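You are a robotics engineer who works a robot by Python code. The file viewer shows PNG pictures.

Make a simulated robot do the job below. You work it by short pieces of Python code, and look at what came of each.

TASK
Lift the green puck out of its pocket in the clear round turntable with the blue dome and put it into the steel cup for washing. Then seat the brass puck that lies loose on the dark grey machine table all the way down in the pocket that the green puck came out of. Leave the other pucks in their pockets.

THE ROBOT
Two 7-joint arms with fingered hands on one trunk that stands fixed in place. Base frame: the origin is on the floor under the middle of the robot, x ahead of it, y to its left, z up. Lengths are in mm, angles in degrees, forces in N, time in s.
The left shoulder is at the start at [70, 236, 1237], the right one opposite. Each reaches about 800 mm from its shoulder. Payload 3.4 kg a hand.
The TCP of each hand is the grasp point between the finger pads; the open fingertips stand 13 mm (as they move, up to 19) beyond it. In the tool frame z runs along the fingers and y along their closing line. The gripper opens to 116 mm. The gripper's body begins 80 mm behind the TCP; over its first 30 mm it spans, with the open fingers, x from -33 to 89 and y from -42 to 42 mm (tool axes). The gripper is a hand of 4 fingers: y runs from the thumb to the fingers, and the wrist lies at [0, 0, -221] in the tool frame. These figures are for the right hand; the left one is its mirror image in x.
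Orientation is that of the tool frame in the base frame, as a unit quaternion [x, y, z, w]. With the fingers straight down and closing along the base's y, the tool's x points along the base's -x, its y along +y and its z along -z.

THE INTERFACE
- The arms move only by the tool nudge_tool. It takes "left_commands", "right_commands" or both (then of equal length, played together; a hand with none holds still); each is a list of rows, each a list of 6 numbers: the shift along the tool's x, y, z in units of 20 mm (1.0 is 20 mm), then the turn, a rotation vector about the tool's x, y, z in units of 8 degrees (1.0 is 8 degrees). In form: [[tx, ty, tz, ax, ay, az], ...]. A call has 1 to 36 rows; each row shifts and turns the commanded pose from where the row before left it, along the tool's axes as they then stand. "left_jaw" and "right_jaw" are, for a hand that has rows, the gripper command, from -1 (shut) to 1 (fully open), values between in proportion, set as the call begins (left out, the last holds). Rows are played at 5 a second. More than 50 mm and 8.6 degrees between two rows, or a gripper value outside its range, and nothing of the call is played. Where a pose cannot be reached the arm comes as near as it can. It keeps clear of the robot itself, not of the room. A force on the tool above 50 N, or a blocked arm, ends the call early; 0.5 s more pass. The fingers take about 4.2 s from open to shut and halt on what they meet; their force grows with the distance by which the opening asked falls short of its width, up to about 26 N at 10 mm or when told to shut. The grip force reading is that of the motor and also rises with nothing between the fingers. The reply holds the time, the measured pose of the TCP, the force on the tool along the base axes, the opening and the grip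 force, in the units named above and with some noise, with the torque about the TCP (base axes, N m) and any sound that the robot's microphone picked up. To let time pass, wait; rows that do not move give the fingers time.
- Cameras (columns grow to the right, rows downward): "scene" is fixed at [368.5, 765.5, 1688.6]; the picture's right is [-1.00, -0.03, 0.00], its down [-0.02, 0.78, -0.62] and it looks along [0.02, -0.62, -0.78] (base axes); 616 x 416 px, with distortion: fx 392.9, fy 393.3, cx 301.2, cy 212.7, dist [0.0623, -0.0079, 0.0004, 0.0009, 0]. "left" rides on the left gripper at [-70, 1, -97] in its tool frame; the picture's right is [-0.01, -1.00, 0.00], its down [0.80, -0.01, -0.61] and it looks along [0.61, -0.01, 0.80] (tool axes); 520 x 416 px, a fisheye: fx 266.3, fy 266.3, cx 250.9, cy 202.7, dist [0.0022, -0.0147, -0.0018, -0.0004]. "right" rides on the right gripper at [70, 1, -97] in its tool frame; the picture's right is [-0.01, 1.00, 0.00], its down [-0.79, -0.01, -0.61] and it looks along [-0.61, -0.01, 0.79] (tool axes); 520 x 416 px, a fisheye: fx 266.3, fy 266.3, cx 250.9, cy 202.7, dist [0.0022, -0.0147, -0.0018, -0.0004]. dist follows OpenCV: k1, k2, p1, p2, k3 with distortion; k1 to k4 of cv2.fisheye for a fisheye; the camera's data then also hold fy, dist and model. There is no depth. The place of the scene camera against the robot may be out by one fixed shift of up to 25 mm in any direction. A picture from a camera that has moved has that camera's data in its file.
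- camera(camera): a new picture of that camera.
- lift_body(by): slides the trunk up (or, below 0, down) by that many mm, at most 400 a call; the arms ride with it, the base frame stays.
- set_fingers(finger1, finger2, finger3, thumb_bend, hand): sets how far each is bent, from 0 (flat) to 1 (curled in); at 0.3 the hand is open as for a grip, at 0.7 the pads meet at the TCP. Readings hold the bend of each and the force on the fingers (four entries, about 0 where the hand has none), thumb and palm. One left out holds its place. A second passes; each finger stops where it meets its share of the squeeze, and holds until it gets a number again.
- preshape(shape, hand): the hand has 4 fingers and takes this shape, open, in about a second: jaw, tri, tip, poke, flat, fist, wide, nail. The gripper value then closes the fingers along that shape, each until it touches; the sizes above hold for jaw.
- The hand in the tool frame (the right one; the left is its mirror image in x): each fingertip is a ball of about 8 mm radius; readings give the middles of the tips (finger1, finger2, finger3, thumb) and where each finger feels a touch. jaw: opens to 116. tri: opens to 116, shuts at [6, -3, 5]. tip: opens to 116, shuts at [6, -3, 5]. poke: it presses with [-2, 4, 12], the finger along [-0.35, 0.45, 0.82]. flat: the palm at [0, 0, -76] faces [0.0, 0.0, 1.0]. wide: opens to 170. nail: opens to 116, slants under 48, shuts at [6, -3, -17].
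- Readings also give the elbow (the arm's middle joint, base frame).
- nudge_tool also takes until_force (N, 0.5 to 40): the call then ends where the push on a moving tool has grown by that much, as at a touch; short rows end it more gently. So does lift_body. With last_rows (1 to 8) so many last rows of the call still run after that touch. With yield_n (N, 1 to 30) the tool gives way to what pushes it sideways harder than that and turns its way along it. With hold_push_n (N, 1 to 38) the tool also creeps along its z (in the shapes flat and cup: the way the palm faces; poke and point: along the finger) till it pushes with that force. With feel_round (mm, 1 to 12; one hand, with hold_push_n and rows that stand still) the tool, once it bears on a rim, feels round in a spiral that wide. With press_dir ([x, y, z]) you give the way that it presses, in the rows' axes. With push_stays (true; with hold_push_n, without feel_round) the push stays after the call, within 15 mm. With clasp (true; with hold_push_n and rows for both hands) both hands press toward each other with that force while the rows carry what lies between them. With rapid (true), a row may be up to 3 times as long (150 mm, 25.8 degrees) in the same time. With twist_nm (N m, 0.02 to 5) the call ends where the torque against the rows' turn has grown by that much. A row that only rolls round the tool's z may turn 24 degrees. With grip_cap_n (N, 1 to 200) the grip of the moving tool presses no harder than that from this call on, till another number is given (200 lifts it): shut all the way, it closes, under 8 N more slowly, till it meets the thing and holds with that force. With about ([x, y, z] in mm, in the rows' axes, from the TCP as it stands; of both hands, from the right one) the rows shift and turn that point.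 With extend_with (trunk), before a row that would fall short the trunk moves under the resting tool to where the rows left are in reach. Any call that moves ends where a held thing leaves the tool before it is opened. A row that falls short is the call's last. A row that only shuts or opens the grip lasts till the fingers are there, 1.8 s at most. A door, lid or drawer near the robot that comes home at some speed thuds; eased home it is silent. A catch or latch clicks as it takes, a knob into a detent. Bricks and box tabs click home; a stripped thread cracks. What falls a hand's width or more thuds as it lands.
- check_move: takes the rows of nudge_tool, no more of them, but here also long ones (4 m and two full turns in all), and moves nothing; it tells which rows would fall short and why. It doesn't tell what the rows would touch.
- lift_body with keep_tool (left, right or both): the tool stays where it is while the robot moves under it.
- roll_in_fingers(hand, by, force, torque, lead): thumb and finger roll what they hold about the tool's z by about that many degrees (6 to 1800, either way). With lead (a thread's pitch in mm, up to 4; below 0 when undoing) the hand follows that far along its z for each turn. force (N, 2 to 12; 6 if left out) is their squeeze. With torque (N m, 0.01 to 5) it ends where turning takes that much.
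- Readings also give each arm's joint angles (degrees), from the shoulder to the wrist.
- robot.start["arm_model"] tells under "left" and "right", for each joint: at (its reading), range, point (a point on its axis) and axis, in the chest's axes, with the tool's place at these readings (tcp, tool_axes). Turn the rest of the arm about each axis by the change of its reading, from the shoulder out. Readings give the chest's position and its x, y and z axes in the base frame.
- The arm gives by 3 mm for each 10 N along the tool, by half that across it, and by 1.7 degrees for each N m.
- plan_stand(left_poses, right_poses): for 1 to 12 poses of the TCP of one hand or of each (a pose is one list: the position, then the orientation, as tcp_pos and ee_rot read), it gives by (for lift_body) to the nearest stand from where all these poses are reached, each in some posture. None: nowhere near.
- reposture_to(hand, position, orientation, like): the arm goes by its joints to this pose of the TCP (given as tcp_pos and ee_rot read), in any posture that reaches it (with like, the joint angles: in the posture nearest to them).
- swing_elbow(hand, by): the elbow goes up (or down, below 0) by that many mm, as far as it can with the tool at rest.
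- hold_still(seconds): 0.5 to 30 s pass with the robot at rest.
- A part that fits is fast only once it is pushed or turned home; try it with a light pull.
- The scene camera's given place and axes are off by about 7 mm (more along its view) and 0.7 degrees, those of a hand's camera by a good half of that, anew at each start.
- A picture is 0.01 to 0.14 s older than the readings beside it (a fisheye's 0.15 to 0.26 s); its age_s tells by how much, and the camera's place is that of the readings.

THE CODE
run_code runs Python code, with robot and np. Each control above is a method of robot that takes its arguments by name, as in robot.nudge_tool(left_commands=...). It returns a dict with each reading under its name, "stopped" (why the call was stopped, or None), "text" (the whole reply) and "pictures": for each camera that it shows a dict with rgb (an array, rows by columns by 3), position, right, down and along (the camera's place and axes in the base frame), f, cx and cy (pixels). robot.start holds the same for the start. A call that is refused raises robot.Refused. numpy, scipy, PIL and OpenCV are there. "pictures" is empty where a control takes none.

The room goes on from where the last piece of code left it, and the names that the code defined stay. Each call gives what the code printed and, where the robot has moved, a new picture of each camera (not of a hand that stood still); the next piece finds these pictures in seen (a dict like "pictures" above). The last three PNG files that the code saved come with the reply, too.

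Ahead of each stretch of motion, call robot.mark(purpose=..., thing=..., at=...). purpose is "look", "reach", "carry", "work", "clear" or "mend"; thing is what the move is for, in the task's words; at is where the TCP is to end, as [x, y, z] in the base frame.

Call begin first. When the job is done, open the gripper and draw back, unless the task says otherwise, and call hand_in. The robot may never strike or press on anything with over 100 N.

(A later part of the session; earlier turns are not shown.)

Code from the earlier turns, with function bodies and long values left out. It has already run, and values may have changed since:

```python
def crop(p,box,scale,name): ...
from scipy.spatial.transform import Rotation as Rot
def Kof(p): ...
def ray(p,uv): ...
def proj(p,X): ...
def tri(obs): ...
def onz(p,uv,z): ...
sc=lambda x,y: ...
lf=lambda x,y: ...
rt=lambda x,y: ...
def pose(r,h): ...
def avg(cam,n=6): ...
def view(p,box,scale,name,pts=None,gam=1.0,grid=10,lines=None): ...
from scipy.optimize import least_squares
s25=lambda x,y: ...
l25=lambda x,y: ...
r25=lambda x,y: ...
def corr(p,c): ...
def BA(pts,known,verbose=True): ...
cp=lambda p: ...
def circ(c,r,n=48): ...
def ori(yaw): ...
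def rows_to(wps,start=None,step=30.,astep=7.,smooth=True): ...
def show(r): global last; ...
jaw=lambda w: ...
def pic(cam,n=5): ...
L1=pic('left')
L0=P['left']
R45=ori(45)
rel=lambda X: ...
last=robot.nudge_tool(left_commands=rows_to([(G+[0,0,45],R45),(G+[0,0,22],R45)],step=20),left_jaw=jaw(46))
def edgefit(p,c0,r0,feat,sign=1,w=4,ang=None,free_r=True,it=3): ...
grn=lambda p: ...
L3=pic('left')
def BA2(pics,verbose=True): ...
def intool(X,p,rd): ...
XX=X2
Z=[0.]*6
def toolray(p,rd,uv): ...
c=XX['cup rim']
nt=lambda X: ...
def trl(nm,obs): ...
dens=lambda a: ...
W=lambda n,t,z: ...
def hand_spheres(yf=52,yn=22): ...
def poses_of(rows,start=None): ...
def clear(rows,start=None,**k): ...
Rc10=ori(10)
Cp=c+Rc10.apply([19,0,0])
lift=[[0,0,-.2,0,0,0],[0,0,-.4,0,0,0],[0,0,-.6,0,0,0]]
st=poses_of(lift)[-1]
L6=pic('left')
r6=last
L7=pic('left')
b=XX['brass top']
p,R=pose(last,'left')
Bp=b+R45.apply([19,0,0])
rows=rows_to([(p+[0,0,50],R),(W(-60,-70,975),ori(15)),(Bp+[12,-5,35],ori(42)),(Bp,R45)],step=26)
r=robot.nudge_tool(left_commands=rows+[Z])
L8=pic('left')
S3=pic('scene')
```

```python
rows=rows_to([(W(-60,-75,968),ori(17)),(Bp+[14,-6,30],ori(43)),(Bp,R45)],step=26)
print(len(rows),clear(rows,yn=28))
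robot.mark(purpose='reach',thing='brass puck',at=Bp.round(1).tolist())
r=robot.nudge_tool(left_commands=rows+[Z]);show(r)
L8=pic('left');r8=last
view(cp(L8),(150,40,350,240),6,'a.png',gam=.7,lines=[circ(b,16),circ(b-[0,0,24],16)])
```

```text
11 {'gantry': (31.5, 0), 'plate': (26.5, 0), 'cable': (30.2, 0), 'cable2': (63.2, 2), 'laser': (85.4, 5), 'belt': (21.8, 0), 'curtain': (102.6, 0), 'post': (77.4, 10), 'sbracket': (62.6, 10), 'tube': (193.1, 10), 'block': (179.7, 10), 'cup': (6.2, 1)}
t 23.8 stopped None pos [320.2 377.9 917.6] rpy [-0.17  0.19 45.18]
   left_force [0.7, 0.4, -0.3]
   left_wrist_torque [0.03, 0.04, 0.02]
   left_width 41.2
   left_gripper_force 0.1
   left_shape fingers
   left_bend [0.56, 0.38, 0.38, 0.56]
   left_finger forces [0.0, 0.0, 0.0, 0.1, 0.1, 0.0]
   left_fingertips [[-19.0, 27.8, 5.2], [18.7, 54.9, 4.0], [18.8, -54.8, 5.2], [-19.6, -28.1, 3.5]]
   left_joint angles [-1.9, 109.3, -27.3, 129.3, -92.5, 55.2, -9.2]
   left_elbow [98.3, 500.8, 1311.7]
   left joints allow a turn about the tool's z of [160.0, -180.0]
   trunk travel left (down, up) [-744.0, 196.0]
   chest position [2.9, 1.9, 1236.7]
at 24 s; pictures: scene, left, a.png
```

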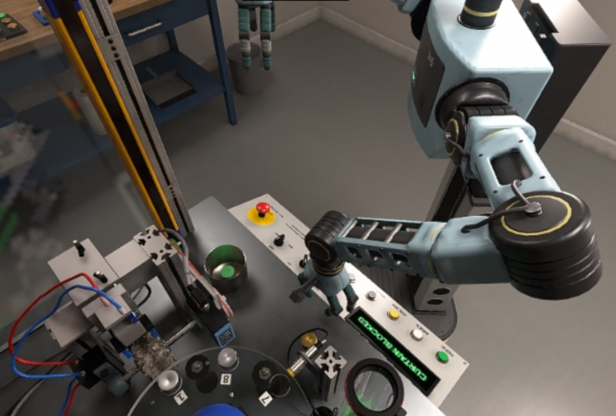

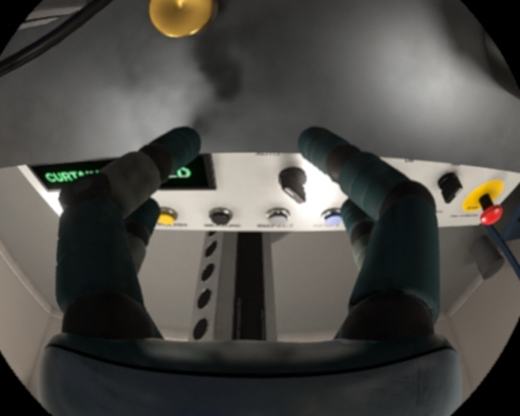

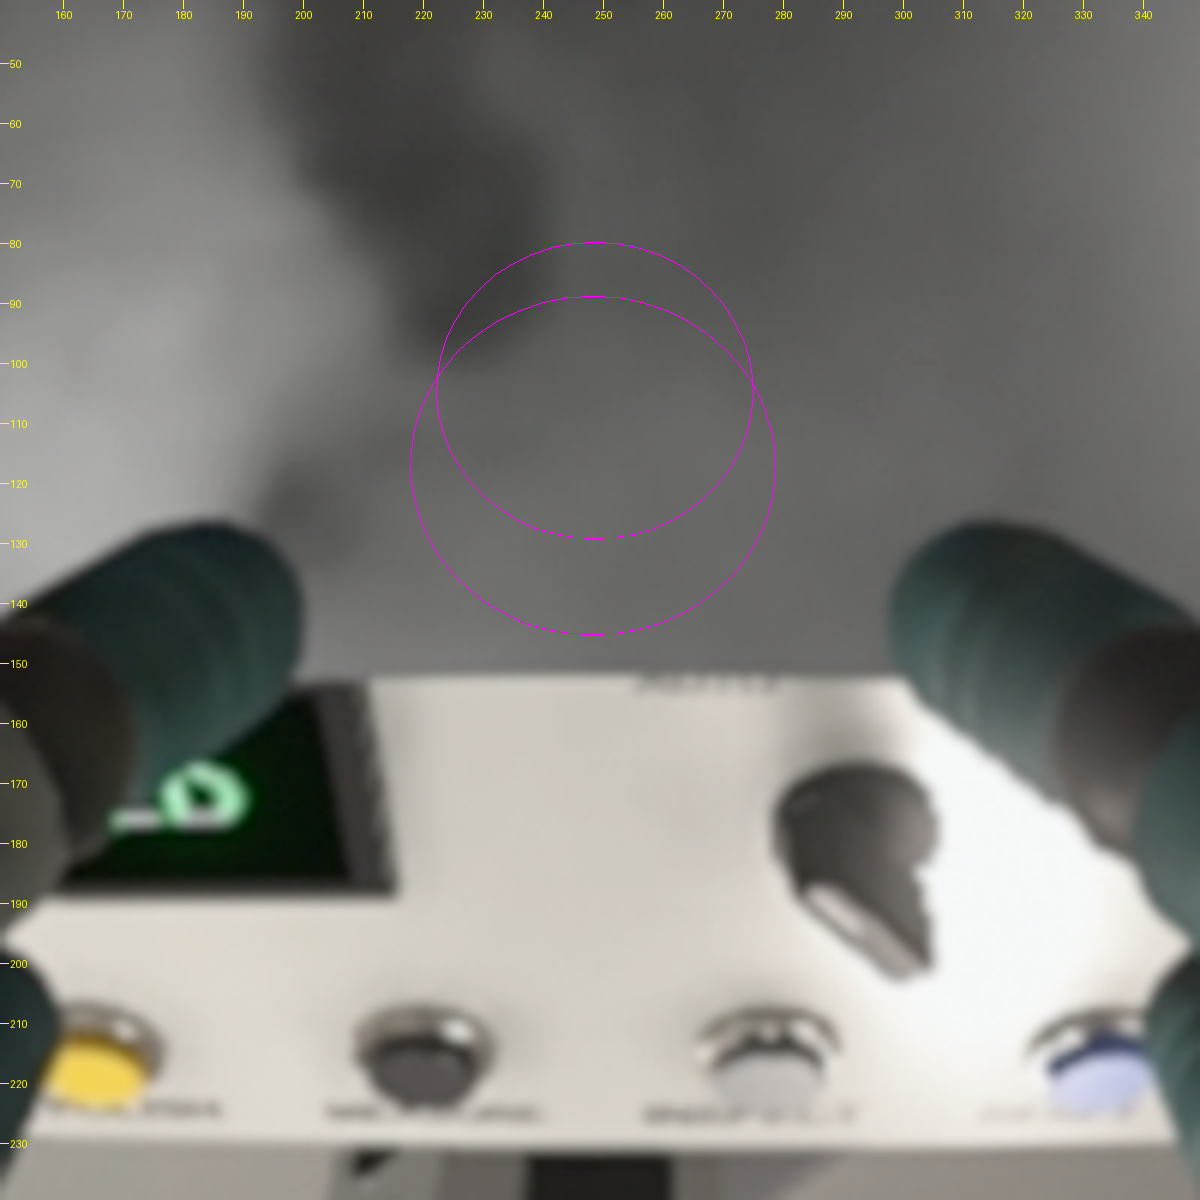

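```python
S4=pic('scene');R4=pic('right');L9=pic('left')
view(cp(S4),(150,235,400,416),5.5,'a.png',gam=.6,lines=[circ(c,44),circ(b,16)])
view(cp(L9),(0,0,260,130),5.5,'b.png',gam=.6)
view(cp(R4),(360,0,520,150),8,'c.png',gam=.6)
print(last['text'])
```

```text
clock: 23.8
left_tcp_pos: [320.2, 377.9, 917.6]
left_ee_rot: [-0.384, 0.923, -0.002, -0.001]
left_force: [0.7, 0.4, -0.3]
left_wrist_torque: [0.03, 0.04, 0.02]
left_width: 41.2
left_gripper_force: 0.1
left_shape: fingers
left_bend: [0.56, 0.38, 0.38, 0.56]
left_finger forces: [0.0, 0.0, 0.0, 0.1, 0.1, 0.0]
left_fingertips: [[-19.0, 27.8, 5.2], [18.7, 54.9, 4.0], [18.8, -54.8, 5.2], [-19.6, -28.1, 3.5]]
left_joint angles: [-1.9, 109.3, -27.3, 129.3, -92.5, 55.2, -9.2]
left_elbow: [98.3, 500.8, 1311.7]
right_tcp_pos: [456.4, 26.5, 1279.4]
right_ee_rot: [0.0, 1.0, -0.001, 0.0]
right_force: [0.0, 0.0, -0.6]
right_wrist_torque: [-0.01, 0.01, -0.01]
right_width: 116.1
right_gripper_force: 0.0
right_shape: jaw
right_bend: [0.3, 0.3, 0.3, 0.3]
right_finger forces: [0.1, 0.0, 0.0, 0.1, 0.0, 0.1]
right_fingertips: [[18.7, 66.2, 5.1], [-17.7, 66.2, 4.5], [-18.3, -65.2, 5.0], [19.2, -66.3, 4.8]]
right_joint angles: [116.6, -0.2, -75.9, 57.3, 106.5, -115.1, -25.5]
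right_elbow: [311.0, -202.6, 1364.0]
left joints allow a turn about the tool's z of: [160.0, -180.0]
trunk travel left (down, up): [-744.0, 196.0]
chest position: [2.9, 1.9, 1236.7]
chest axes: [[1.0, 0.0001, -0.0022], [-0.0001, 1.0, -0.0015], [0.0022, 0.0015, 1.0]]
at 24 s; pictures: a.png, b.png, c.png
```

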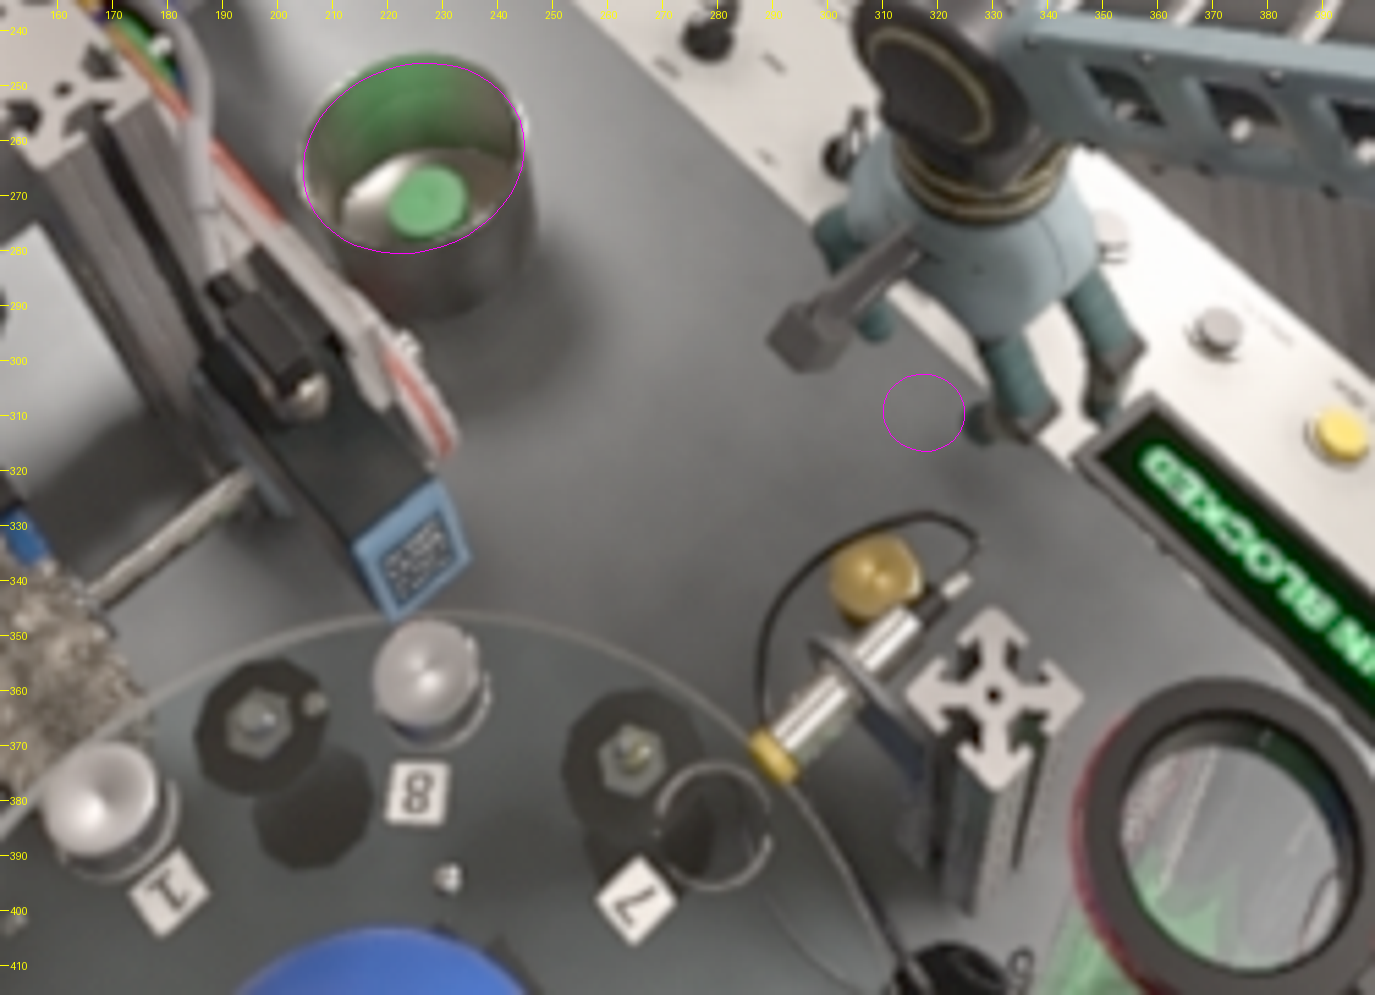

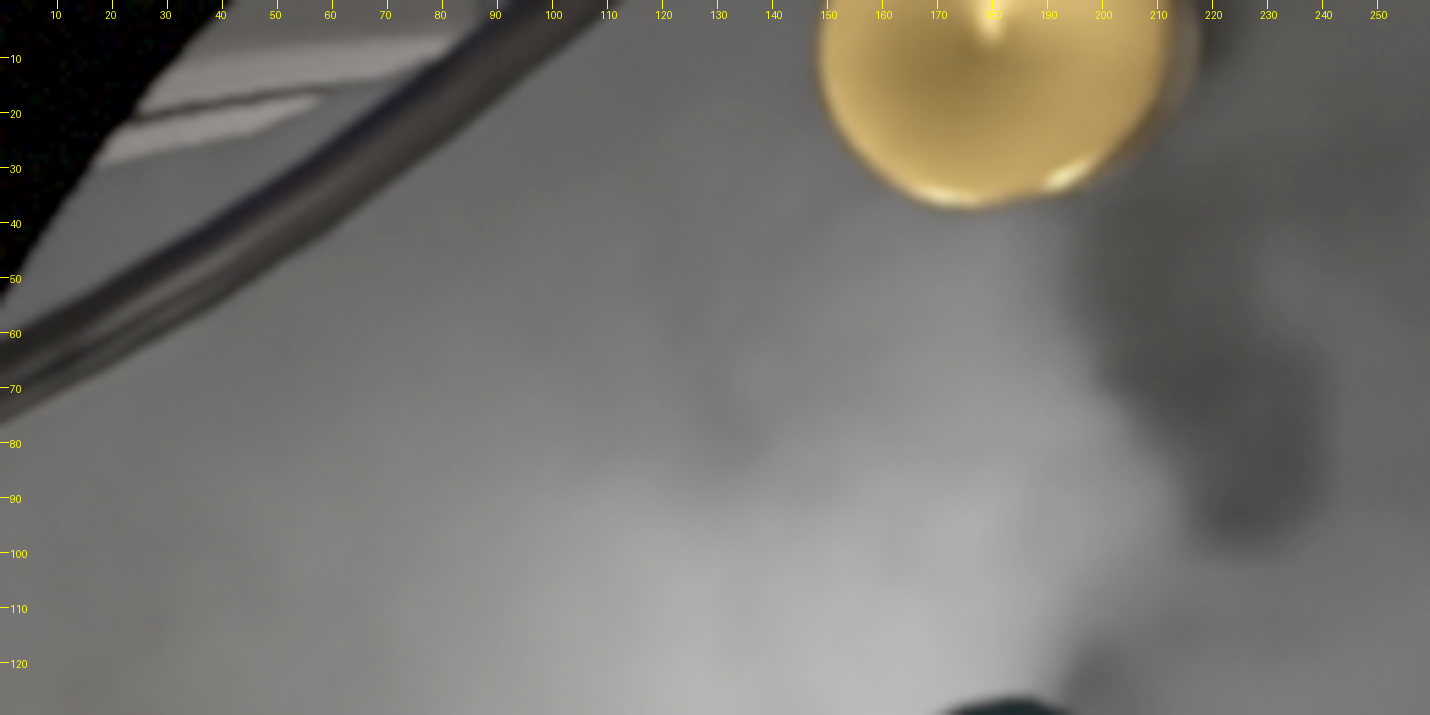

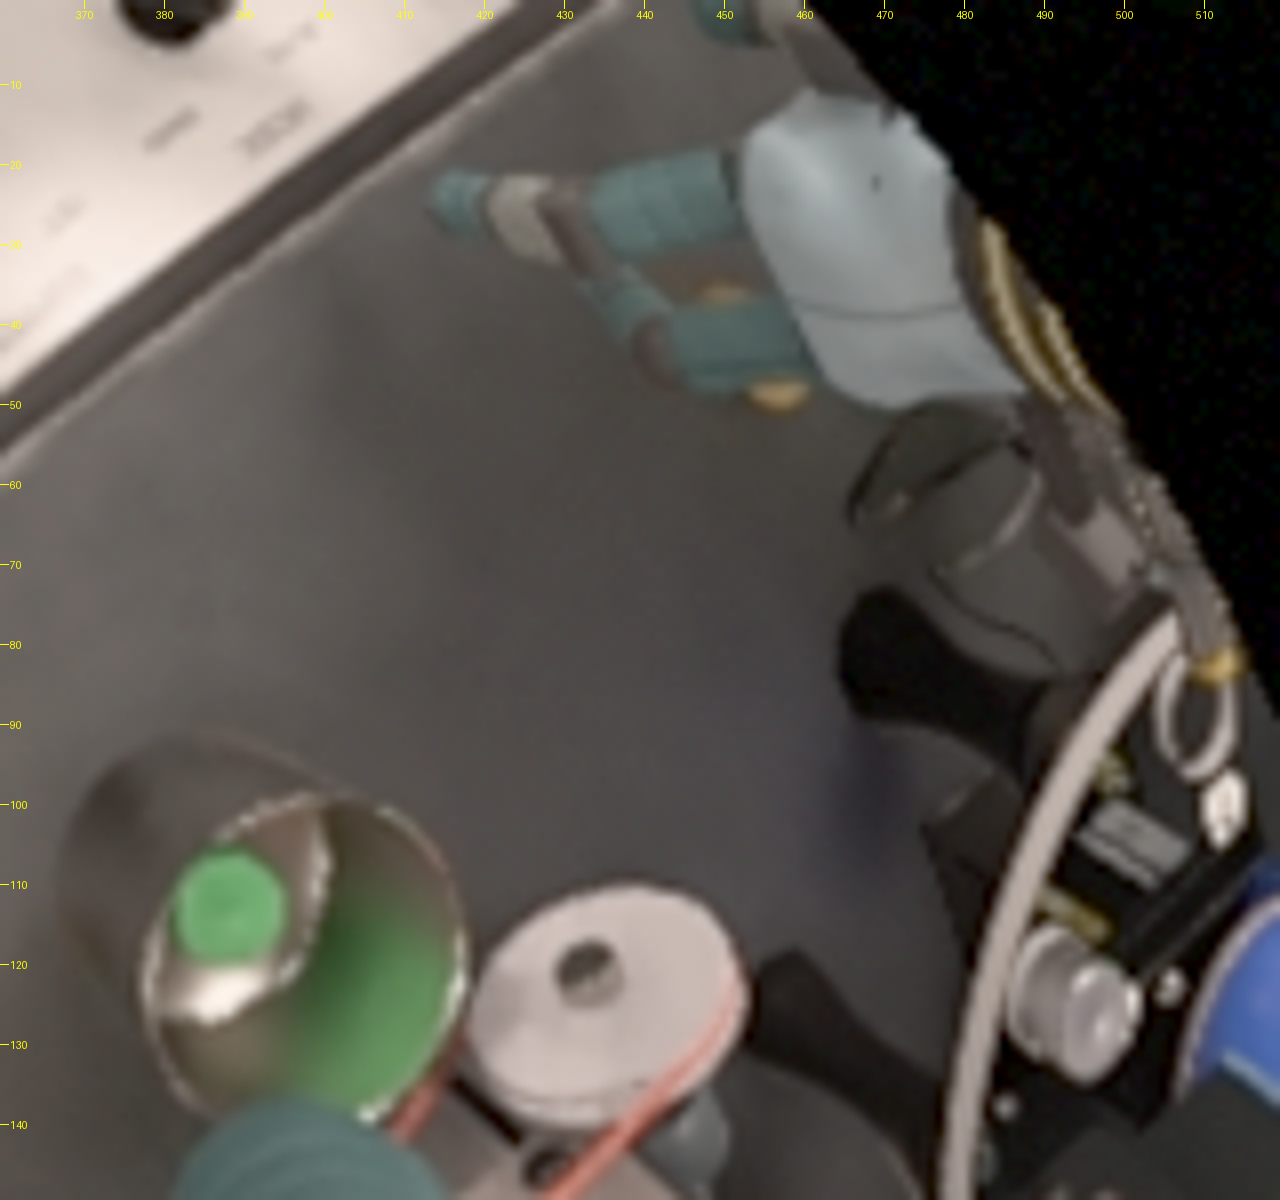

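```python
yel=lambda p:p['rgb'][...,0].astype(float)-p['rgb'][...,2]
for z in [880,882,884]:
    print(edgefit(cp(S4),onz(cp(S4),(308.5,339),z),16,yel(S4),w=2))
    print('   L',edgefit(cp(L9),onz(cp(L9),(180,8),z),16,yel(L9),ang=np.arange(135,315,6)))
b2=onz(cp(S4),(308.5,339),882);print(b2,nt(b2))
cabS=np.array([(325.5,337.5),(327,333),(323,329.5),(318,328),(310,329.5),(302,333.5),(295,339),(290,346),(288,355),(288.3,365)])
cabL0=np.array([(125,92.5),(134,94),(143,88),(152,77),(156.5,62),(157,48),(154,36),(147,31.5),(137,34.5),(125,46),(108,66)])
cabL1=np.array([(247,192),(250,196.5),(260,195.5),(272,189),(284,174),(293,155),(297,133),(295,116),(288,104),(277,97),(258,91.5)])
def distcurve(q,cv,X): return np.linalg.norm(dens(cv)-proj(q,X)[0],axis=1).min()
cab=[]
for u in cabS:
    zs=np.arange(860,1010,1.);e=[distcurve(cp(L0),cabL0,onz(cp(S4),u,z))**2+distcurve(cp(L1),cabL1,onz(cp(S4),u,z))**2 for z in zs]
    X=onz(cp(S4),u,zs[np.argmin(e)]);cab.append(X);print(u,X,nt(X),np.sqrt(min(e)),proj(cp(L9),X))
cab=np.array(cab)
# turntable edge
E=np.array([onz(cp(S4),u,974) for u in [(150,385),(170,363.5),(200,349.5),(230,346),(260,351.5),(283,366),(300,385),(310,407)]])
s=least_squares(lambda x:np.linalg.norm(E[:,:2]-x[:2],axis=1)-x[2],[490,660,155]);print(s.x,nt(np.r_[s.x[:2],974]));TT=s.x
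view(cp(S4),(270,230,380,330),10,'a.png',gam=.6,pts=pose(last,'left')[0]+pose(last,'left')[1].apply(hand_spheres(yn=28)[:,:3]))
```

```text
(array([350.5, 457. , 880. ]), np.float64(16.056413225053607), np.float64(0.4663772569301736))
   L (array([351.52, 458.01, 880.  ]), np.float64(15.749667717246155), np.float64(0.10274941745470656))
(array([350.54, 457.76, 882.  ]), np.float64(16.051265553902184), np.float64(0.42974499853277415))
   L (array([351.76, 457.52, 882.  ]), np.float64(15.522507916474863), np.float64(0.10167297659083463))
(array([350.42, 458.51, 884.  ]), np.float64(15.943394393765992), np.float64(0.5011350332501054))
   L (array([351.99, 457.03, 884.  ]), np.float64(15.29822776534268), np.float64(0.10068844978773317))
[350.97 456.5  882.  ] [ -26.74 -238.43  882.  ]
[325.5 337.5] [321.26 488.8  979.  ] [ -24.9  -282.28  979.  ] 2.184787495978672 [[-56.36  69.56]]
[327. 333.] [318.33 480.1  978.  ] [ -33.12 -278.2   978.  ] 1.0190989273129782 [[-47.12  90.55]]
[323.  329.5] [325.11 470.24 969.  ] [ -35.31 -266.43  969.  ] 0.9552078042217476 [[-5.04 72.53]]
[318. 328.] [334.   463.25 958.  ] [ -33.96 -255.2   958.  ] 1.3830366076828629 [[47.6  44.91]]
[310.  329.5] [348.89 460.61 943.  ] [ -25.3 -242.8  943. ] 1.2578903760016076 [[111.5    0.01]]
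[302.  333.5] [364.23 463.03 928.  ] [ -12.74 -233.67  928.  ] 1.567551709229136 [[158.4  -36.68]]
[295. 339.] [377.83 469.69 916.  ] [   1.59 -228.76  916.  ] 0.47950954841761473 [[182.9  -64.04]]
[290. 346.] [387.61 478.62 902.  ] [  14.81 -228.16  902.  ] 0.9119569791973611 [[193.07 -78.56]]
[288. 355.] [391.52 490.15 884.  ] [  25.73 -233.55  884.  ] 0.9910883764750194 [[189.64 -81.57]]
[288.3 365. ] [390.27 507.71 879.  ] [  37.27 -246.85  879.  ] 0.5977465893819273 [[166.46 -89.13]]
[491.85 659.31 154.88] [ 216.29 -282.22  974.  ]
at 24 s; pictures: a.png
```

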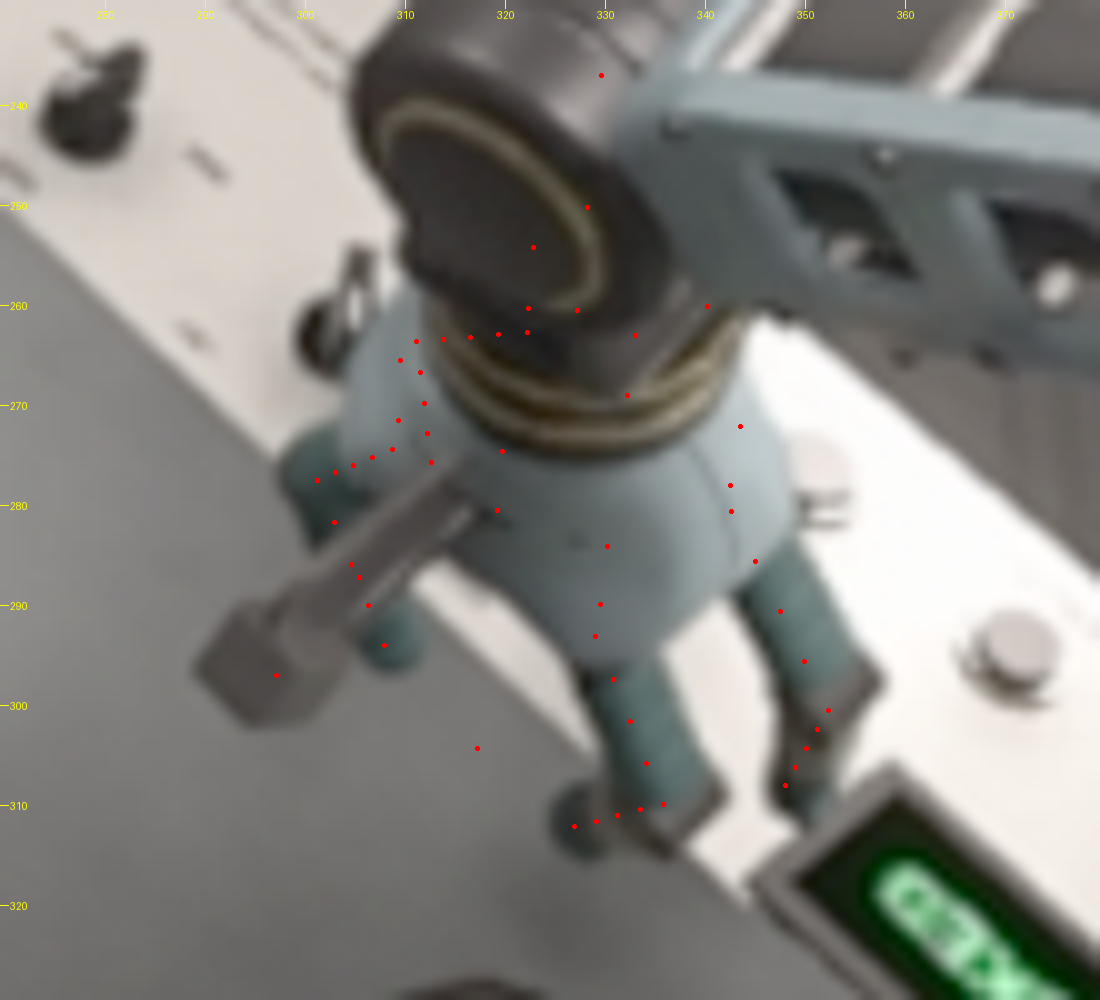

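```python
b2=np.array([351.3,457.8,881.])
def ori2(yaw,tilt): return ori(yaw)*Rot.from_euler('y',-tilt,degrees=True)   # wrist leans away from the camera side
print(ori2(45,15).apply([0,0,-221]))
def seg(a,b_,r,n=12): return np.c_[np.linspace(a,b_,n),np.full(n,r)]
g=XX['green top']
OB={'cable':np.vstack([seg(cab[i],cab[i+1],1.6,5) for i in range(len(cab)-1)]),
 'sensor':np.vstack([seg(W(0,-283.5,984),W(58,-283.5,984),8.5),seg(W(-22,-283.5,983),W(0,-283.5,983),6)]),
 'bracket':np.array([[*W(31,t,z),2] for t in np.arange(-305,-263,3) for z in np.arange(967,1003,3) if t<-283 or np.hypot(t+283,z-985)<18]),
 'post':np.array([[*W(9.2+a,-323.5+b_,z),0.5] for a in np.linspace(-19,19,7) for b_ in np.linspace(-19,19,7) for z in np.arange(1019,880,-6)]),
 'disc':np.array([[TT[0]+r*np.cos(a),TT[1]+r*np.sin(a),z,0] for a in np.radians(np.arange(180,275,1)) for r,z in [(155,974.5),(155,968),(155,962),(150,974.5),(146,974.5)]]),
 'block':np.array([[x,628,z,0] for x in np.arange(266,334,4) for z in np.arange(1027,950,-5)]+[[333,y,z,0] for y in np.arange(628,694,4) for z in np.arange(1027,950,-5)]),
 'tube':seg([300,660,1030],[300,660,1330],26,30),
 'laser':np.array([[*W(n,t,z),0] for n in (100,115,131) for t in np.arange(-197,-120,8) for z in np.arange(1050,1108,8)])}
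def rbox(X,lo,hi,r):
    lo=np.array(lo)+r;hi=np.array(hi)-r;return np.linalg.norm(np.maximum(0,np.maximum(lo-X,X-hi)),axis=1)-r
def cap(X,a,b_,r0,r1):
    a=np.array(a,float);b_=np.array(b_,float);s=np.clip((X-a)@(b_-a)/((b_-a)@(b_-a)),0,1);return np.linalg.norm(X-a-s[:,None]*(b_-a),axis=1)-(r0+(r1-r0)*s)
def hd(X,yn,yf):
    D={'body':rbox(X,[-33,-42,-135],[33,42,-77],10),'cam':np.minimum(rbox(X,[-90,-14,-124],[-60,14,-88],5),rbox(X,[-70,-7,-124],[-30,7,-104],3)),'wrist':cap(X,[0,0,-150],[0,0,-221],38,56)}
    for nm,x,y in [('f1',-19,yn),('th',-19,-yn),('f2',19,yf),('f3',19,-yf)]:
        k=np.sign(y)*(46.5+(abs(y)-22)*.38)
        D[nm]=np.minimum(cap(X,[x,y,5],[x,k,-40],8,11),cap(X,[x,k,-40],[x,np.sign(y)*27.5,-81],11,11))
    return D
def clr(p,R,yn=28,yf=54):
    out={}
    for k,O in OB.items():
        D=hd(R.inv().apply(O[:,:3]-p),yn,yf);m={a:(d-O[:,3]).min() for a,d in D.items()};a=min(m,key=m.get);out[k]=(round(float(m[a]),1),a)
    return {k:v for k,v in out.items() if v[0]<22}
tcp_for=lambda top,R,dep=5.5:np.array(top)-[0,0,dep]-R.apply([-19.2,0,4.7])
for tilt in [12,15]:
    for yaw in [45,52,58,64,70]:
        R=ori2(yaw,tilt);print('puck',tilt,yaw,clr(tcp_for(b2,R),R))
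for tilt in [12,15]:
    for yaw in [45,50,55,60]:
        R=ori2(yaw,tilt);print('pocket',tilt,yaw,clr(tcp_for(g,R),R))
    for yaw in [40,35,30]:
        R=ori2(yaw,tilt);print('pocket',tilt,yaw,clr(tcp_for(g,R),R))
```

```text
[-40.45 -40.45 213.47]
puck 12 45 {'cable': (-5.6, 'body'), 'sensor': (9.3, 'body'), 'bracket': (14.8, 'cam'), 'post': (18.8, 'f1')}
puck 12 52 {'cable': (-2.6, 'body'), 'sensor': (13.7, 'body'), 'bracket': (11.8, 'cam')}
puck 12 58 {'cable': (0.1, 'body'), 'sensor': (12.2, 'cam'), 'bracket': (10.7, 'cam')}
puck 12 64 {'cable': (2.5, 'body'), 'sensor': (8.2, 'cam'), 'bracket': (11.2, 'cam')}
puck 12 70 {'cable': (4.7, 'body'), 'sensor': (4.1, 'cam'), 'bracket': (11.6, 'cam')}
puck 15 45 {'cable': (-0.9, 'body'), 'sensor': (14.1, 'body'), 'bracket': (18.6, 'cam'), 'post': (20.7, 'f1')}
puck 15 52 {'cable': (2.2, 'body'), 'sensor': (17.4, 'cam'), 'bracket': (16.8, 'cam')}
puck 15 58 {'cable': (4.6, 'body'), 'sensor': (13.7, 'cam'), 'bracket': (16.4, 'cam')}
puck 15 64 {'cable': (6.9, 'body'), 'sensor': (10.2, 'cam'), 'bracket': (17.0, 'cam')}
puck 15 70 {'cable': (8.9, 'body'), 'sensor': (6.8, 'cam'), 'bracket': (17.4, 'cam')}
pocket 12 45 {'post': (0.9, 'f2'), 'disc': (9.3, 'f1')}
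pocket 12 50 {'sensor': (21.1, 'f1'), 'bracket': (19.7, 'f2'), 'post': (-3.9, 'f2'), 'disc': (7.5, 'f1')}
pocket 12 55 {'sensor': (19.2, 'f1'), 'bracket': (14.5, 'f2'), 'post': (-7.6, 'f2'), 'disc': (4.9, 'f3')}
pocket 12 60 {'sensor': (17.2, 'f1'), 'bracket': (9.5, 'f2'), 'post': (-8.2, 'f2'), 'disc': (0.9, 'f3')}
pocket 12 40 {'post': (5.9, 'f2'), 'disc': (7.6, 'th')}
pocket 12 35 {'sensor': (20.9, 'th'), 'bracket': (21.2, 'f3'), 'post': (11.1, 'f2'), 'disc': (5.0, 'f2')}
pocket 12 30 {'sensor': (19.0, 'th'), 'bracket': (16.2, 'f3'), 'post': (16.3, 'f2'), 'disc': (1.1, 'f2'), 'block': (21.6, 'f2')}
pocket 15 45 {'post': (-1.3, 'f2'), 'disc': (9.3, 'f1')}
pocket 15 50 {'sensor': (21.1, 'f1'), 'bracket': (19.3, 'f2'), 'post': (-6.2, 'f2'), 'disc': (7.5, 'f1')}
pocket 15 55 {'sensor': (19.2, 'f1'), 'bracket': (14.2, 'f2'), 'post': (-9.9, 'f2'), 'disc': (4.2, 'f3')}
pocket 15 60 {'sensor': (17.3, 'f1'), 'bracket': (9.2, 'f2'), 'post': (-8.1, 'f2'), 'disc': (0.0, 'f3')}
pocket 15 40 {'post': (3.3, 'f2'), 'disc': (7.6, 'th')}
pocket 15 35 {'sensor': (20.9, 'th'), 'bracket': (21.0, 'f3'), 'post': (8.2, 'f2'), 'disc': (4.3, 'f2')}
pocket 15 30 {'sensor': (19.0, 'th'), 'bracket': (16.0, 'f3'), 'post': (13.1, 'f2'), 'disc': (0.2, 'f2')}
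at 24 s; pictures: none, as the robot has not moved
```

```python
Rb=ori2(66,14);fw=ori(66).apply([-1,0,0]);Gb=tcp_for(b2,Rb)
pre=Gb-28*fw+[0,0,9]
rows=rows_to([(pre,Rb)],step=14,astep=5)
for p_,R_ in poses_of(rows): print(p_,clr(p_,R_))
for a in (.3,.6,1): print(clr(pre+(Gb-pre)*a,Rb))
t=robot.check_move(left_commands=rows)['text'];print(t)
ok=all(v[0]>4 for p_,R_ in poses_of(rows) for v in clr(p_,R_).values()) and t.startswith('every')
if ok:
    robot.mark(purpose='reach',thing='brass puck',at=pre.round(1).tolist())
    r=robot.nudge_tool(left_commands=rows+[Z,Z]);show(r)
    L10=pic('left');r10=last
    view(cp(L10),(130,0,350,200),6,'a.png',gam=.7,lines=[circ(b2,16),circ(b2-[0,0,25],16)])
```

```text
[320.92 380.13 915.56] {}
[322.66 385.53 910.61] {}
[324.91 392.53 904.21] {}
[327.16 399.53 897.81] {}
[329.41 406.53 891.4 ] {}
[331.15 411.94 886.45] {}
[331.87 414.16 884.42] {}
{'cable': (20.8, 'cam'), 'sensor': (17.8, 'cam')}
{'cable': (17.9, 'body'), 'sensor': (12.8, 'cam')}
{'cable': (6.1, 'body'), 'sensor': (8.3, 'cam'), 'bracket': (15.3, 'cam')}
every row is in reach
left fingertips at the last pose, as now bent (base frame): [[313.0, 444.0, 884.0], [274.0, 420.0, 876.0], [374.0, 376.0, 874.0], [364.0, 420.0, 885.0]]
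t 25.6 stopped None pos [331.8 413.6 885.2] rpy [  0.27 -13.98  65.71]
   left_force [0.1, 0.6, -0.2]
   left_mean force [0.07, 0.29, 0.04]
   left_wrist_torque [-0.02, -0.02, 0.02]
   left_width 41.2
   left_gripper_force 0.0
   left_shape fingers
   left_bend [0.56, 0.38, 0.38, 0.56]
   left_finger forces [0.0, 0.0, 0.0, 0.0, 0.1, 0.0]
   left_fingertips [[-19.0, 27.8, 5.2], [18.7, 54.9, 4.0], [18.8, -54.8, 5.2], [-19.6, -28.1, 3.5]]
   left_joint angles [-8.7, 101.1, -25.4, 129.0, -119.2, 62.0, 25.1]
   left_elbow [103.2, 505.9, 1270.4]
   left joints allow a turn about the tool's z of [220.0, -150.0]
   trunk travel left (down, up) [-744.0, 196.0]
   chest position [2.9, 1.9, 1237.2]
at 26 s; pictures: scene, left, a.png
```

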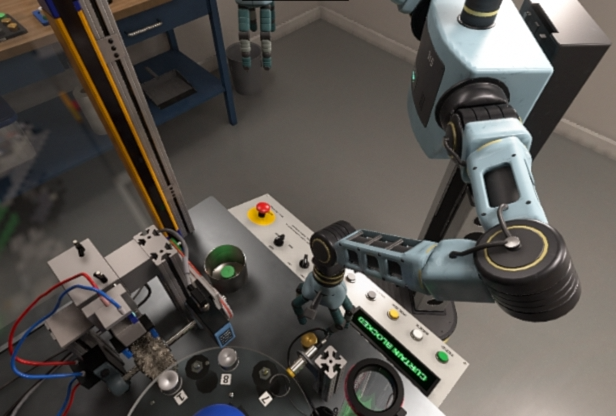

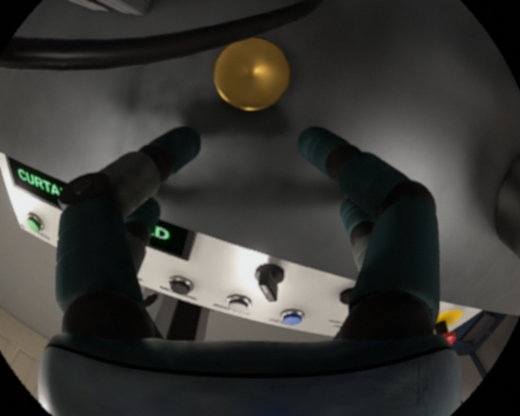

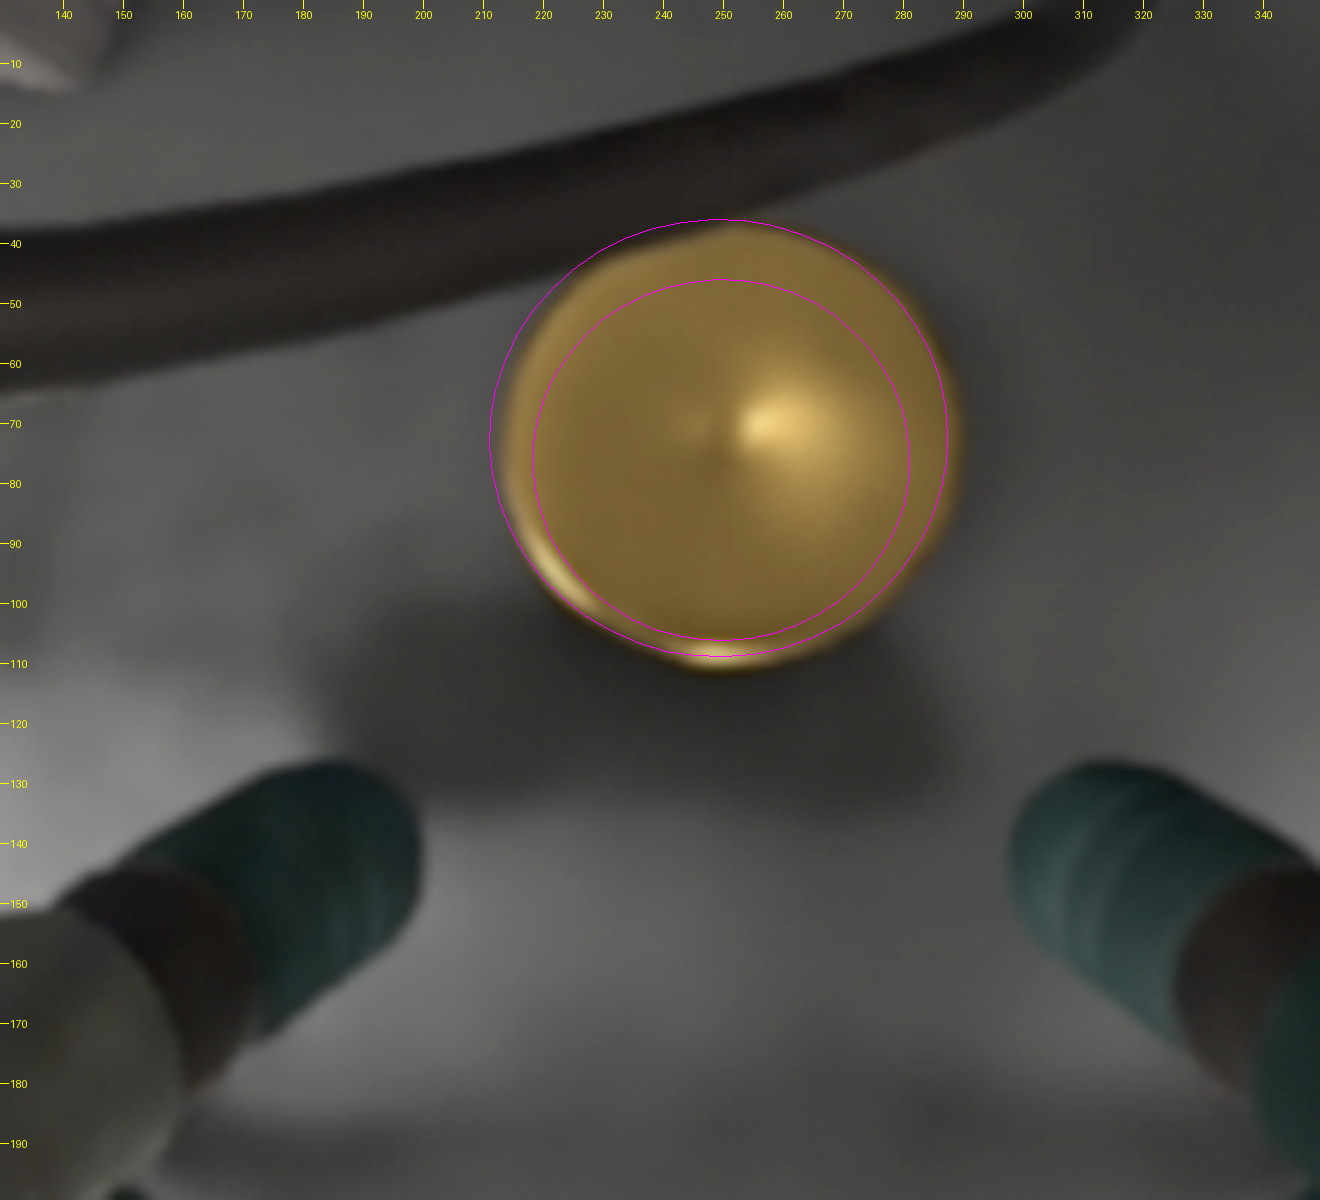

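```python
for z in [878,880,882]:
    print(edgefit(cp(L10),onz(cp(L10),(251.5,74),z),16,yel(L10),ang=np.arange(130,400,6)),edgefit(cp(L10),onz(cp(L10),(251.5,74),z),16,L10['rgb'][...,0],ang=np.arange(130,400,6)))
p6,R6=pose(r6,'left')
for dz in [-3,-1,1]:
    X,rr_,e=edgefit(cp(L6),onz(cp(L6),(250,145),p6[2]+dz),16,L6['rgb'][...,1],ang=np.arange(90,290,5),w=3);print(dz,R6.inv().apply(X-p6),rr_,e)
print(proj(cp(L10),cab))
# puck diameter from the distant views
for q,uv,z,f in [(L0,(59.1,46.1),991,grn(L0)),(L0,(217.5,63.5),881,(L0['rgb'][...,0]/255.)**2.2),(L1,(245.3,71.6),991,(L1['rgb'][...,1]/255.)**2.2),(L3,(248.5,143.5),991,(L3['rgb'][...,1]/255.)**2.2),(L7,(245,114),883,grn(L7)),(S4,(227.3,271),883,grn(S4))]:
    print(edgefit(cp(q),onz(cp(q),uv,z),16,f,w=3))
```

```text
(array([352.01, 457.25, 878.  ]), np.float64(16.46865513192946), np.float64(0.16590120502330663)) (array([351.87, 457.18, 878.  ]), np.float64(16.30930498622578), np.float64(0.09792636463307858))
(array([351.95, 457.11, 880.  ]), np.float64(16.185237221661946), np.float64(0.10106304197971738)) (array([351.81, 457.03, 880.  ]), np.float64(16.030966349914934), np.float64(0.09706698588048468))
(array([351.88, 456.97, 882.  ]), np.float64(15.910276436504832), np.float64(0.0946760969542364)) (array([351.75, 456.9 , 882.  ]), np.float64(15.757310373647837), np.float64(0.0895469790593939))
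-3 [-18.26  -0.06   3.07] 16.006203566258367 0.1023736132361126
-1 [-19.22  -0.07   1.08] 15.686342359885188 0.09524776573317428
1 [-20.17  -0.08  -0.92] 15.368786774070877 0.0942423796303018
[[-34.59  -8.55]
 [-45.24  37.85]
 [ 23.47  49.53]
 [123.12  54.54]
 [228.95  39.55]
 [286.86  20.92]
 [313.73  -0.43]
 [318.81 -15.09]
 [305.47 -23.72]
 [283.84 -47.1 ]]
(array([400.12, 568.45, 991.  ]), np.float64(15.976755960927791), np.float64(0.021888309602853262))
(array([332.8 , 391.87, 881.  ]), np.float64(15.207459154522281), np.float64(0.047823537289805707))
(array([399.98, 567.07, 991.  ]), np.float64(15.509279772730505), np.float64(0.21763445982102425))
(array([400.65, 569.07, 991.  ]), np.float64(15.153223782477825), np.float64(0.14321212143965134))
(array([538.08, 310.88, 883.  ]), np.float64(15.83229656396609), np.float64(0.13681611073229494))
(array([539.97, 303.7 , 883.  ]), np.float64(15.56121955513971), np.float64(0.44804513536785073))
at 26 s; pictures: none, as the robot has not moved
```

```python
b2=np.array([351.8,456.9,882.5]);p,R=pose(last,'left')
Gb=tcp_for(b2,R);print(Gb,clr(Gb,R))
robot.mark(purpose='reach',thing='brass puck',at=Gb.round(1).tolist())
r=robot.nudge_tool(left_commands=rows_to([(Gb,R)],step=5,smooth=False)+[Z,Z],until_force=3);show(r)
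L11=pic('left');r11=last
view(cp(L11),(140,50,360,250),6,'a.png',gam=.7,lines=[circ(b2,15.6),circ(b2-[0,0,25],15.6)])
p,R=pose(last,'left')
for z in [881,882.5,884]:
    X,rr_,e=edgefit(cp(L11),[b2[0],b2[1],z],15.7,L11['rgb'][...,0]);print(X,rr_,e,R.inv().apply(X-[0,0,5.5]-p))
```

```text
[343.69 438.87 876.92] {'cable': (7.0, 'body'), 'sensor': (10.0, 'cam'), 'bracket': (15.8, 'cam')}
t 27.6 stopped stopped in row 8 (left hand): the force on the tool changed by as much as was asked; the commanded pose now lies on the row's line, as far along as the tool got pos [341.3 436.  877.6] rpy [  0.04 -13.7   65.74]
   left_force [0.8, -0.1, 1.2]
   left_mean force [-0.73, -0.48, 2.23]
   left_wrist_torque [0.02, 0.02, -0.03]
   left_width 41.2
   left_gripper_force 0.3
   left_shape fingers
   left_bend [0.56, 0.38, 0.39, 0.56]
   left_finger forces [0.0, 1.0, 0.0, 0.1, 0.0, 0.0]
   left_fingertips [[-19.0, 27.8, 5.2], [19.1, 55.3, 6.0], [18.7, -53.0, 4.1], [-19.6, -28.1, 3.5]]
   left_touch [None, [23.0, 60.6, 11.4], None, None]
   left_joint angles [-8.8, 100.6, -25.9, 123.8, -117.2, 59.1, 20.0]
   left_elbow [98.8, 505.8, 1270.8]
   left joints allow a turn about the tool's z of [220.0, -150.0]
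   trunk travel left (down, up) [-744.0, 196.0]
   chest position [3.0, 2.0, 1237.2]
   stopped in row 8 (left hand) the force on the tool changed by as much as was asked; the commanded pose now lies on the row's line, as far along as the tool got
[351.01 457.5  881.  ] 16.072801790572292 0.18797236012794905 [-22.43  -0.03   7.63]
[351.13 457.74 882.5 ] 15.861445605362299 0.1808568990643371 [-23.04  -0.04   6.23]
[351.23 457.97 884.  ] 15.626199374681232 0.1781817773314769 [-23.64  -0.03   4.84]
at 28 s; pictures: scene, left, a.png
```

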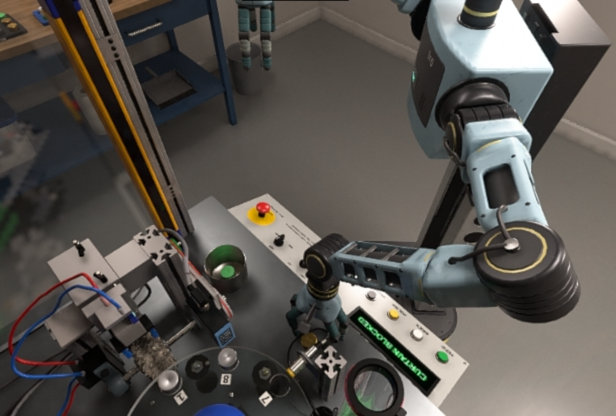

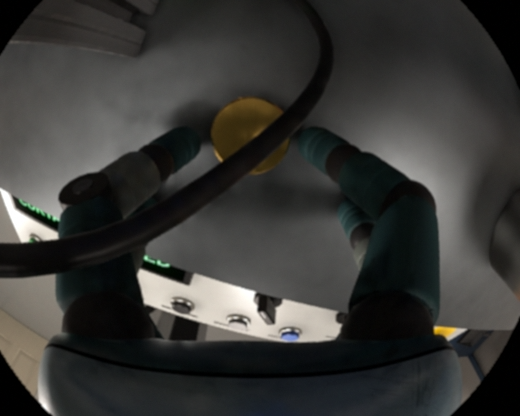

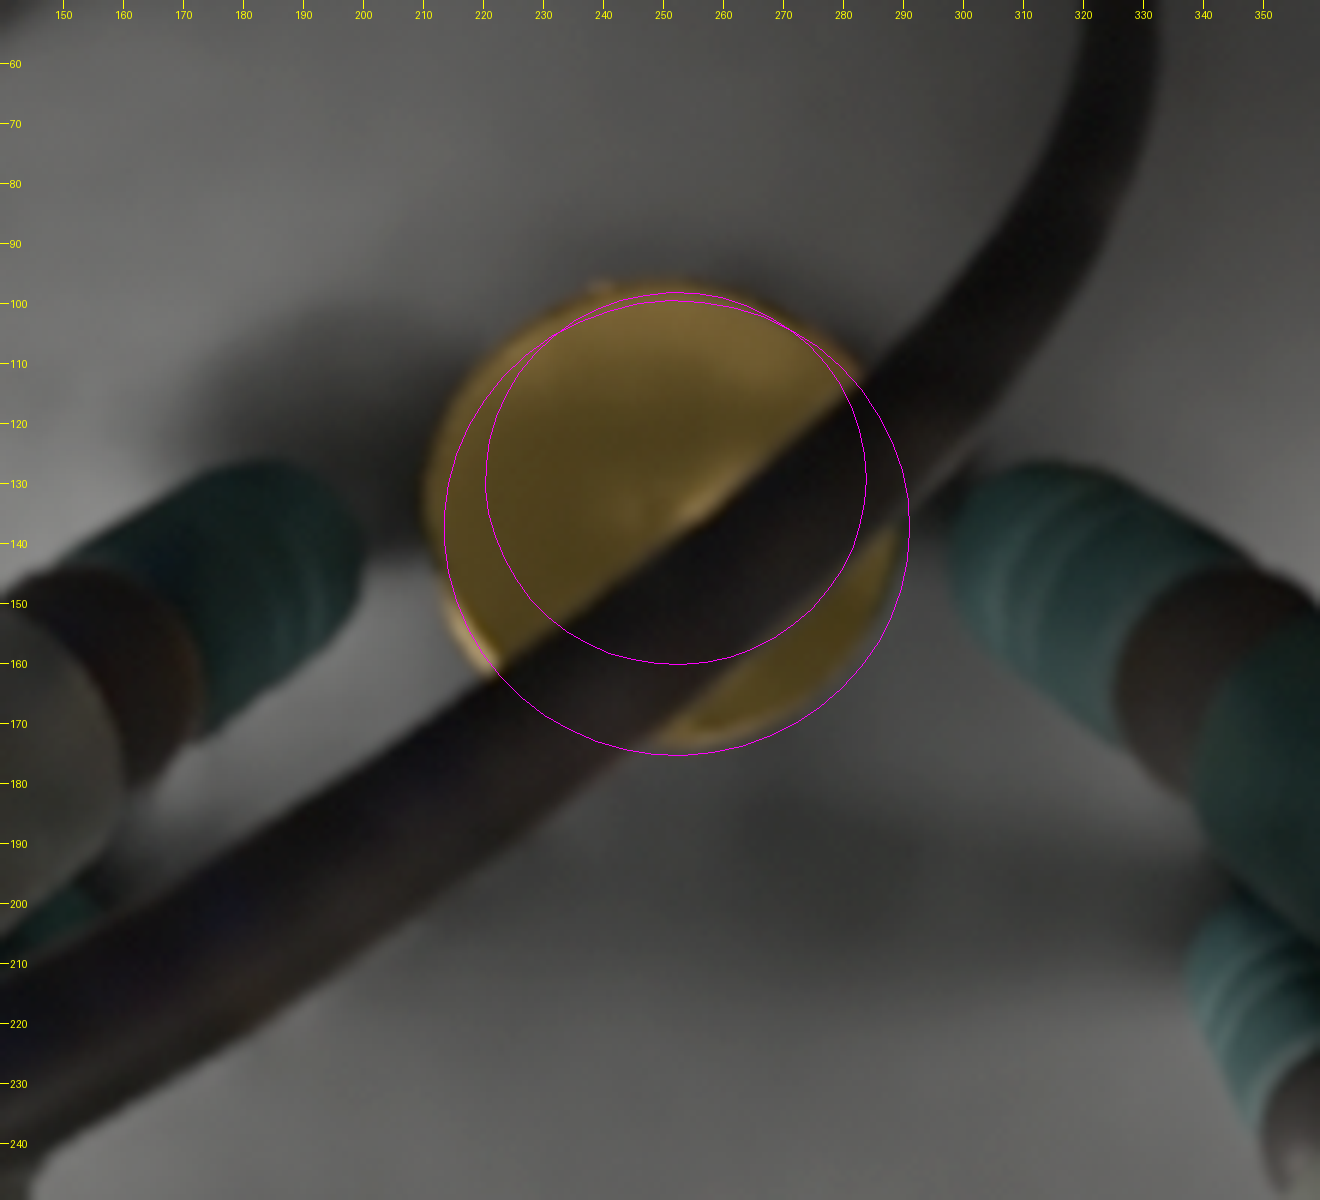

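```python
b2=np.array([351.3,458.1,885.]);p,R=pose(last,'left')
Gb=tcp_for(b2,R);print(Gb,clr(Gb,R))
robot.mark(purpose='reach',thing='brass puck',at=Gb.round(1).tolist())
r=robot.nudge_tool(left_commands=rows_to([(Gb,R)],step=3,smooth=False)+[Z]);show(r)
L12=pic('left');p,R=pose(last,'left')
X,rr_,e=edgefit(cp(L12),b2,15.7,L12['rgb'][...,0]);off=R.inv().apply(X-[0,0,5.5]-p);print(X,rr_,e,off)
if abs(off[0]+19.2)<1.5 and abs(off[1])<2:
    r=robot.set_fingers(finger1=0.68,thumb_bend=0.68,hand='left');show(r)
L13=pic('left');r13=last;p,R=pose(last,'left')
X,rr_,e=edgefit(cp(L13),b2,15.7,L13['rgb'][...,0]);off=R.inv().apply(X-[0,0,5.5]-p);print(X,rr_,e,off)
view(cp(L13),(140,50,360,250),6,'a.png',gam=.6,lines=[circ(X,15.6)])
```

```text
[343.18 440.08 879.52] {'cable': (6.4, 'body'), 'sensor': (8.7, 'cam'), 'bracket': (14.5, 'cam')}
t 28.4 stopped None pos [343.3 440.  879.3] rpy [  0.04 -13.7   65.74]
   left_force [-0.3, 0.1, 0.1]
   left_wrist_torque [-0.02, 0.0, 0.01]
   left_width 41.2
   left_gripper_force 0.1
   left_shape fingers
   left_bend [0.56, 0.37, 0.38, 0.56]
   left_finger forces [0.0, 0.0, 0.0, 0.0, 0.0, 0.0]
   left_fingertips [[-19.0, 27.8, 5.2], [19.5, 56.2, 4.6], [18.3, -54.0, 4.6], [-19.6, -28.1, 3.5]]
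   left_joint angles [-8.4, 101.5, -26.2, 123.5, -116.2, 58.5, 19.4]
   left_elbow [100.8, 504.6, 1276.7]
   left joints allow a turn about the tool's z of [220.0, -150.0]
   trunk travel left (down, up) [-744.0, 196.0]
   chest position [2.9, 1.9, 1237.2]
[351.69 457.66 885.  ] 15.415588881580442 0.2385217476894521 [-19.04  -0.4    4.43]
t 29.7 stopped None pos [342.8 439.7 881. ] rpy [ -0.02 -14.05  65.49]
   left_force [0.9, -0.6, 4.1]
   left_mean force [0.97, -0.77, 2.71]
   left_wrist_torque [0.13, 0.06, -0.02]
   left_width 26.6
   left_gripper_force 12.6
   left_shape fingers
   left_bend [0.5, 0.38, 0.38, 0.74]
   left_finger forces [11.5, 0.0, 0.0, 0.0, 14.0, 0.0]
   left_fingertips [[-19.0, 37.6, 8.9], [18.7, 54.6, 3.8], [18.3, -54.0, 4.6], [-19.1, -5.9, 3.5]]
   left_touch [[-19.5, 31.7, 6.8], None, None, [-18.4, 0.3, 3.0]]
   left_joint angles [-8.4, 101.6, -26.0, 123.6, -116.2, 58.7, 19.4]
   left_elbow [101.0, 507.8, 1275.3]
   trunk travel left (down, up) [-744.0, 196.0]
   chest position [4.7, 0.9, 1236.9]
[353.64 458.36 885.  ] 15.156054073688459 1.0327928651805092 [-20.47  -2.12   6.67]
at 30 s; pictures: scene, left, a.png
```

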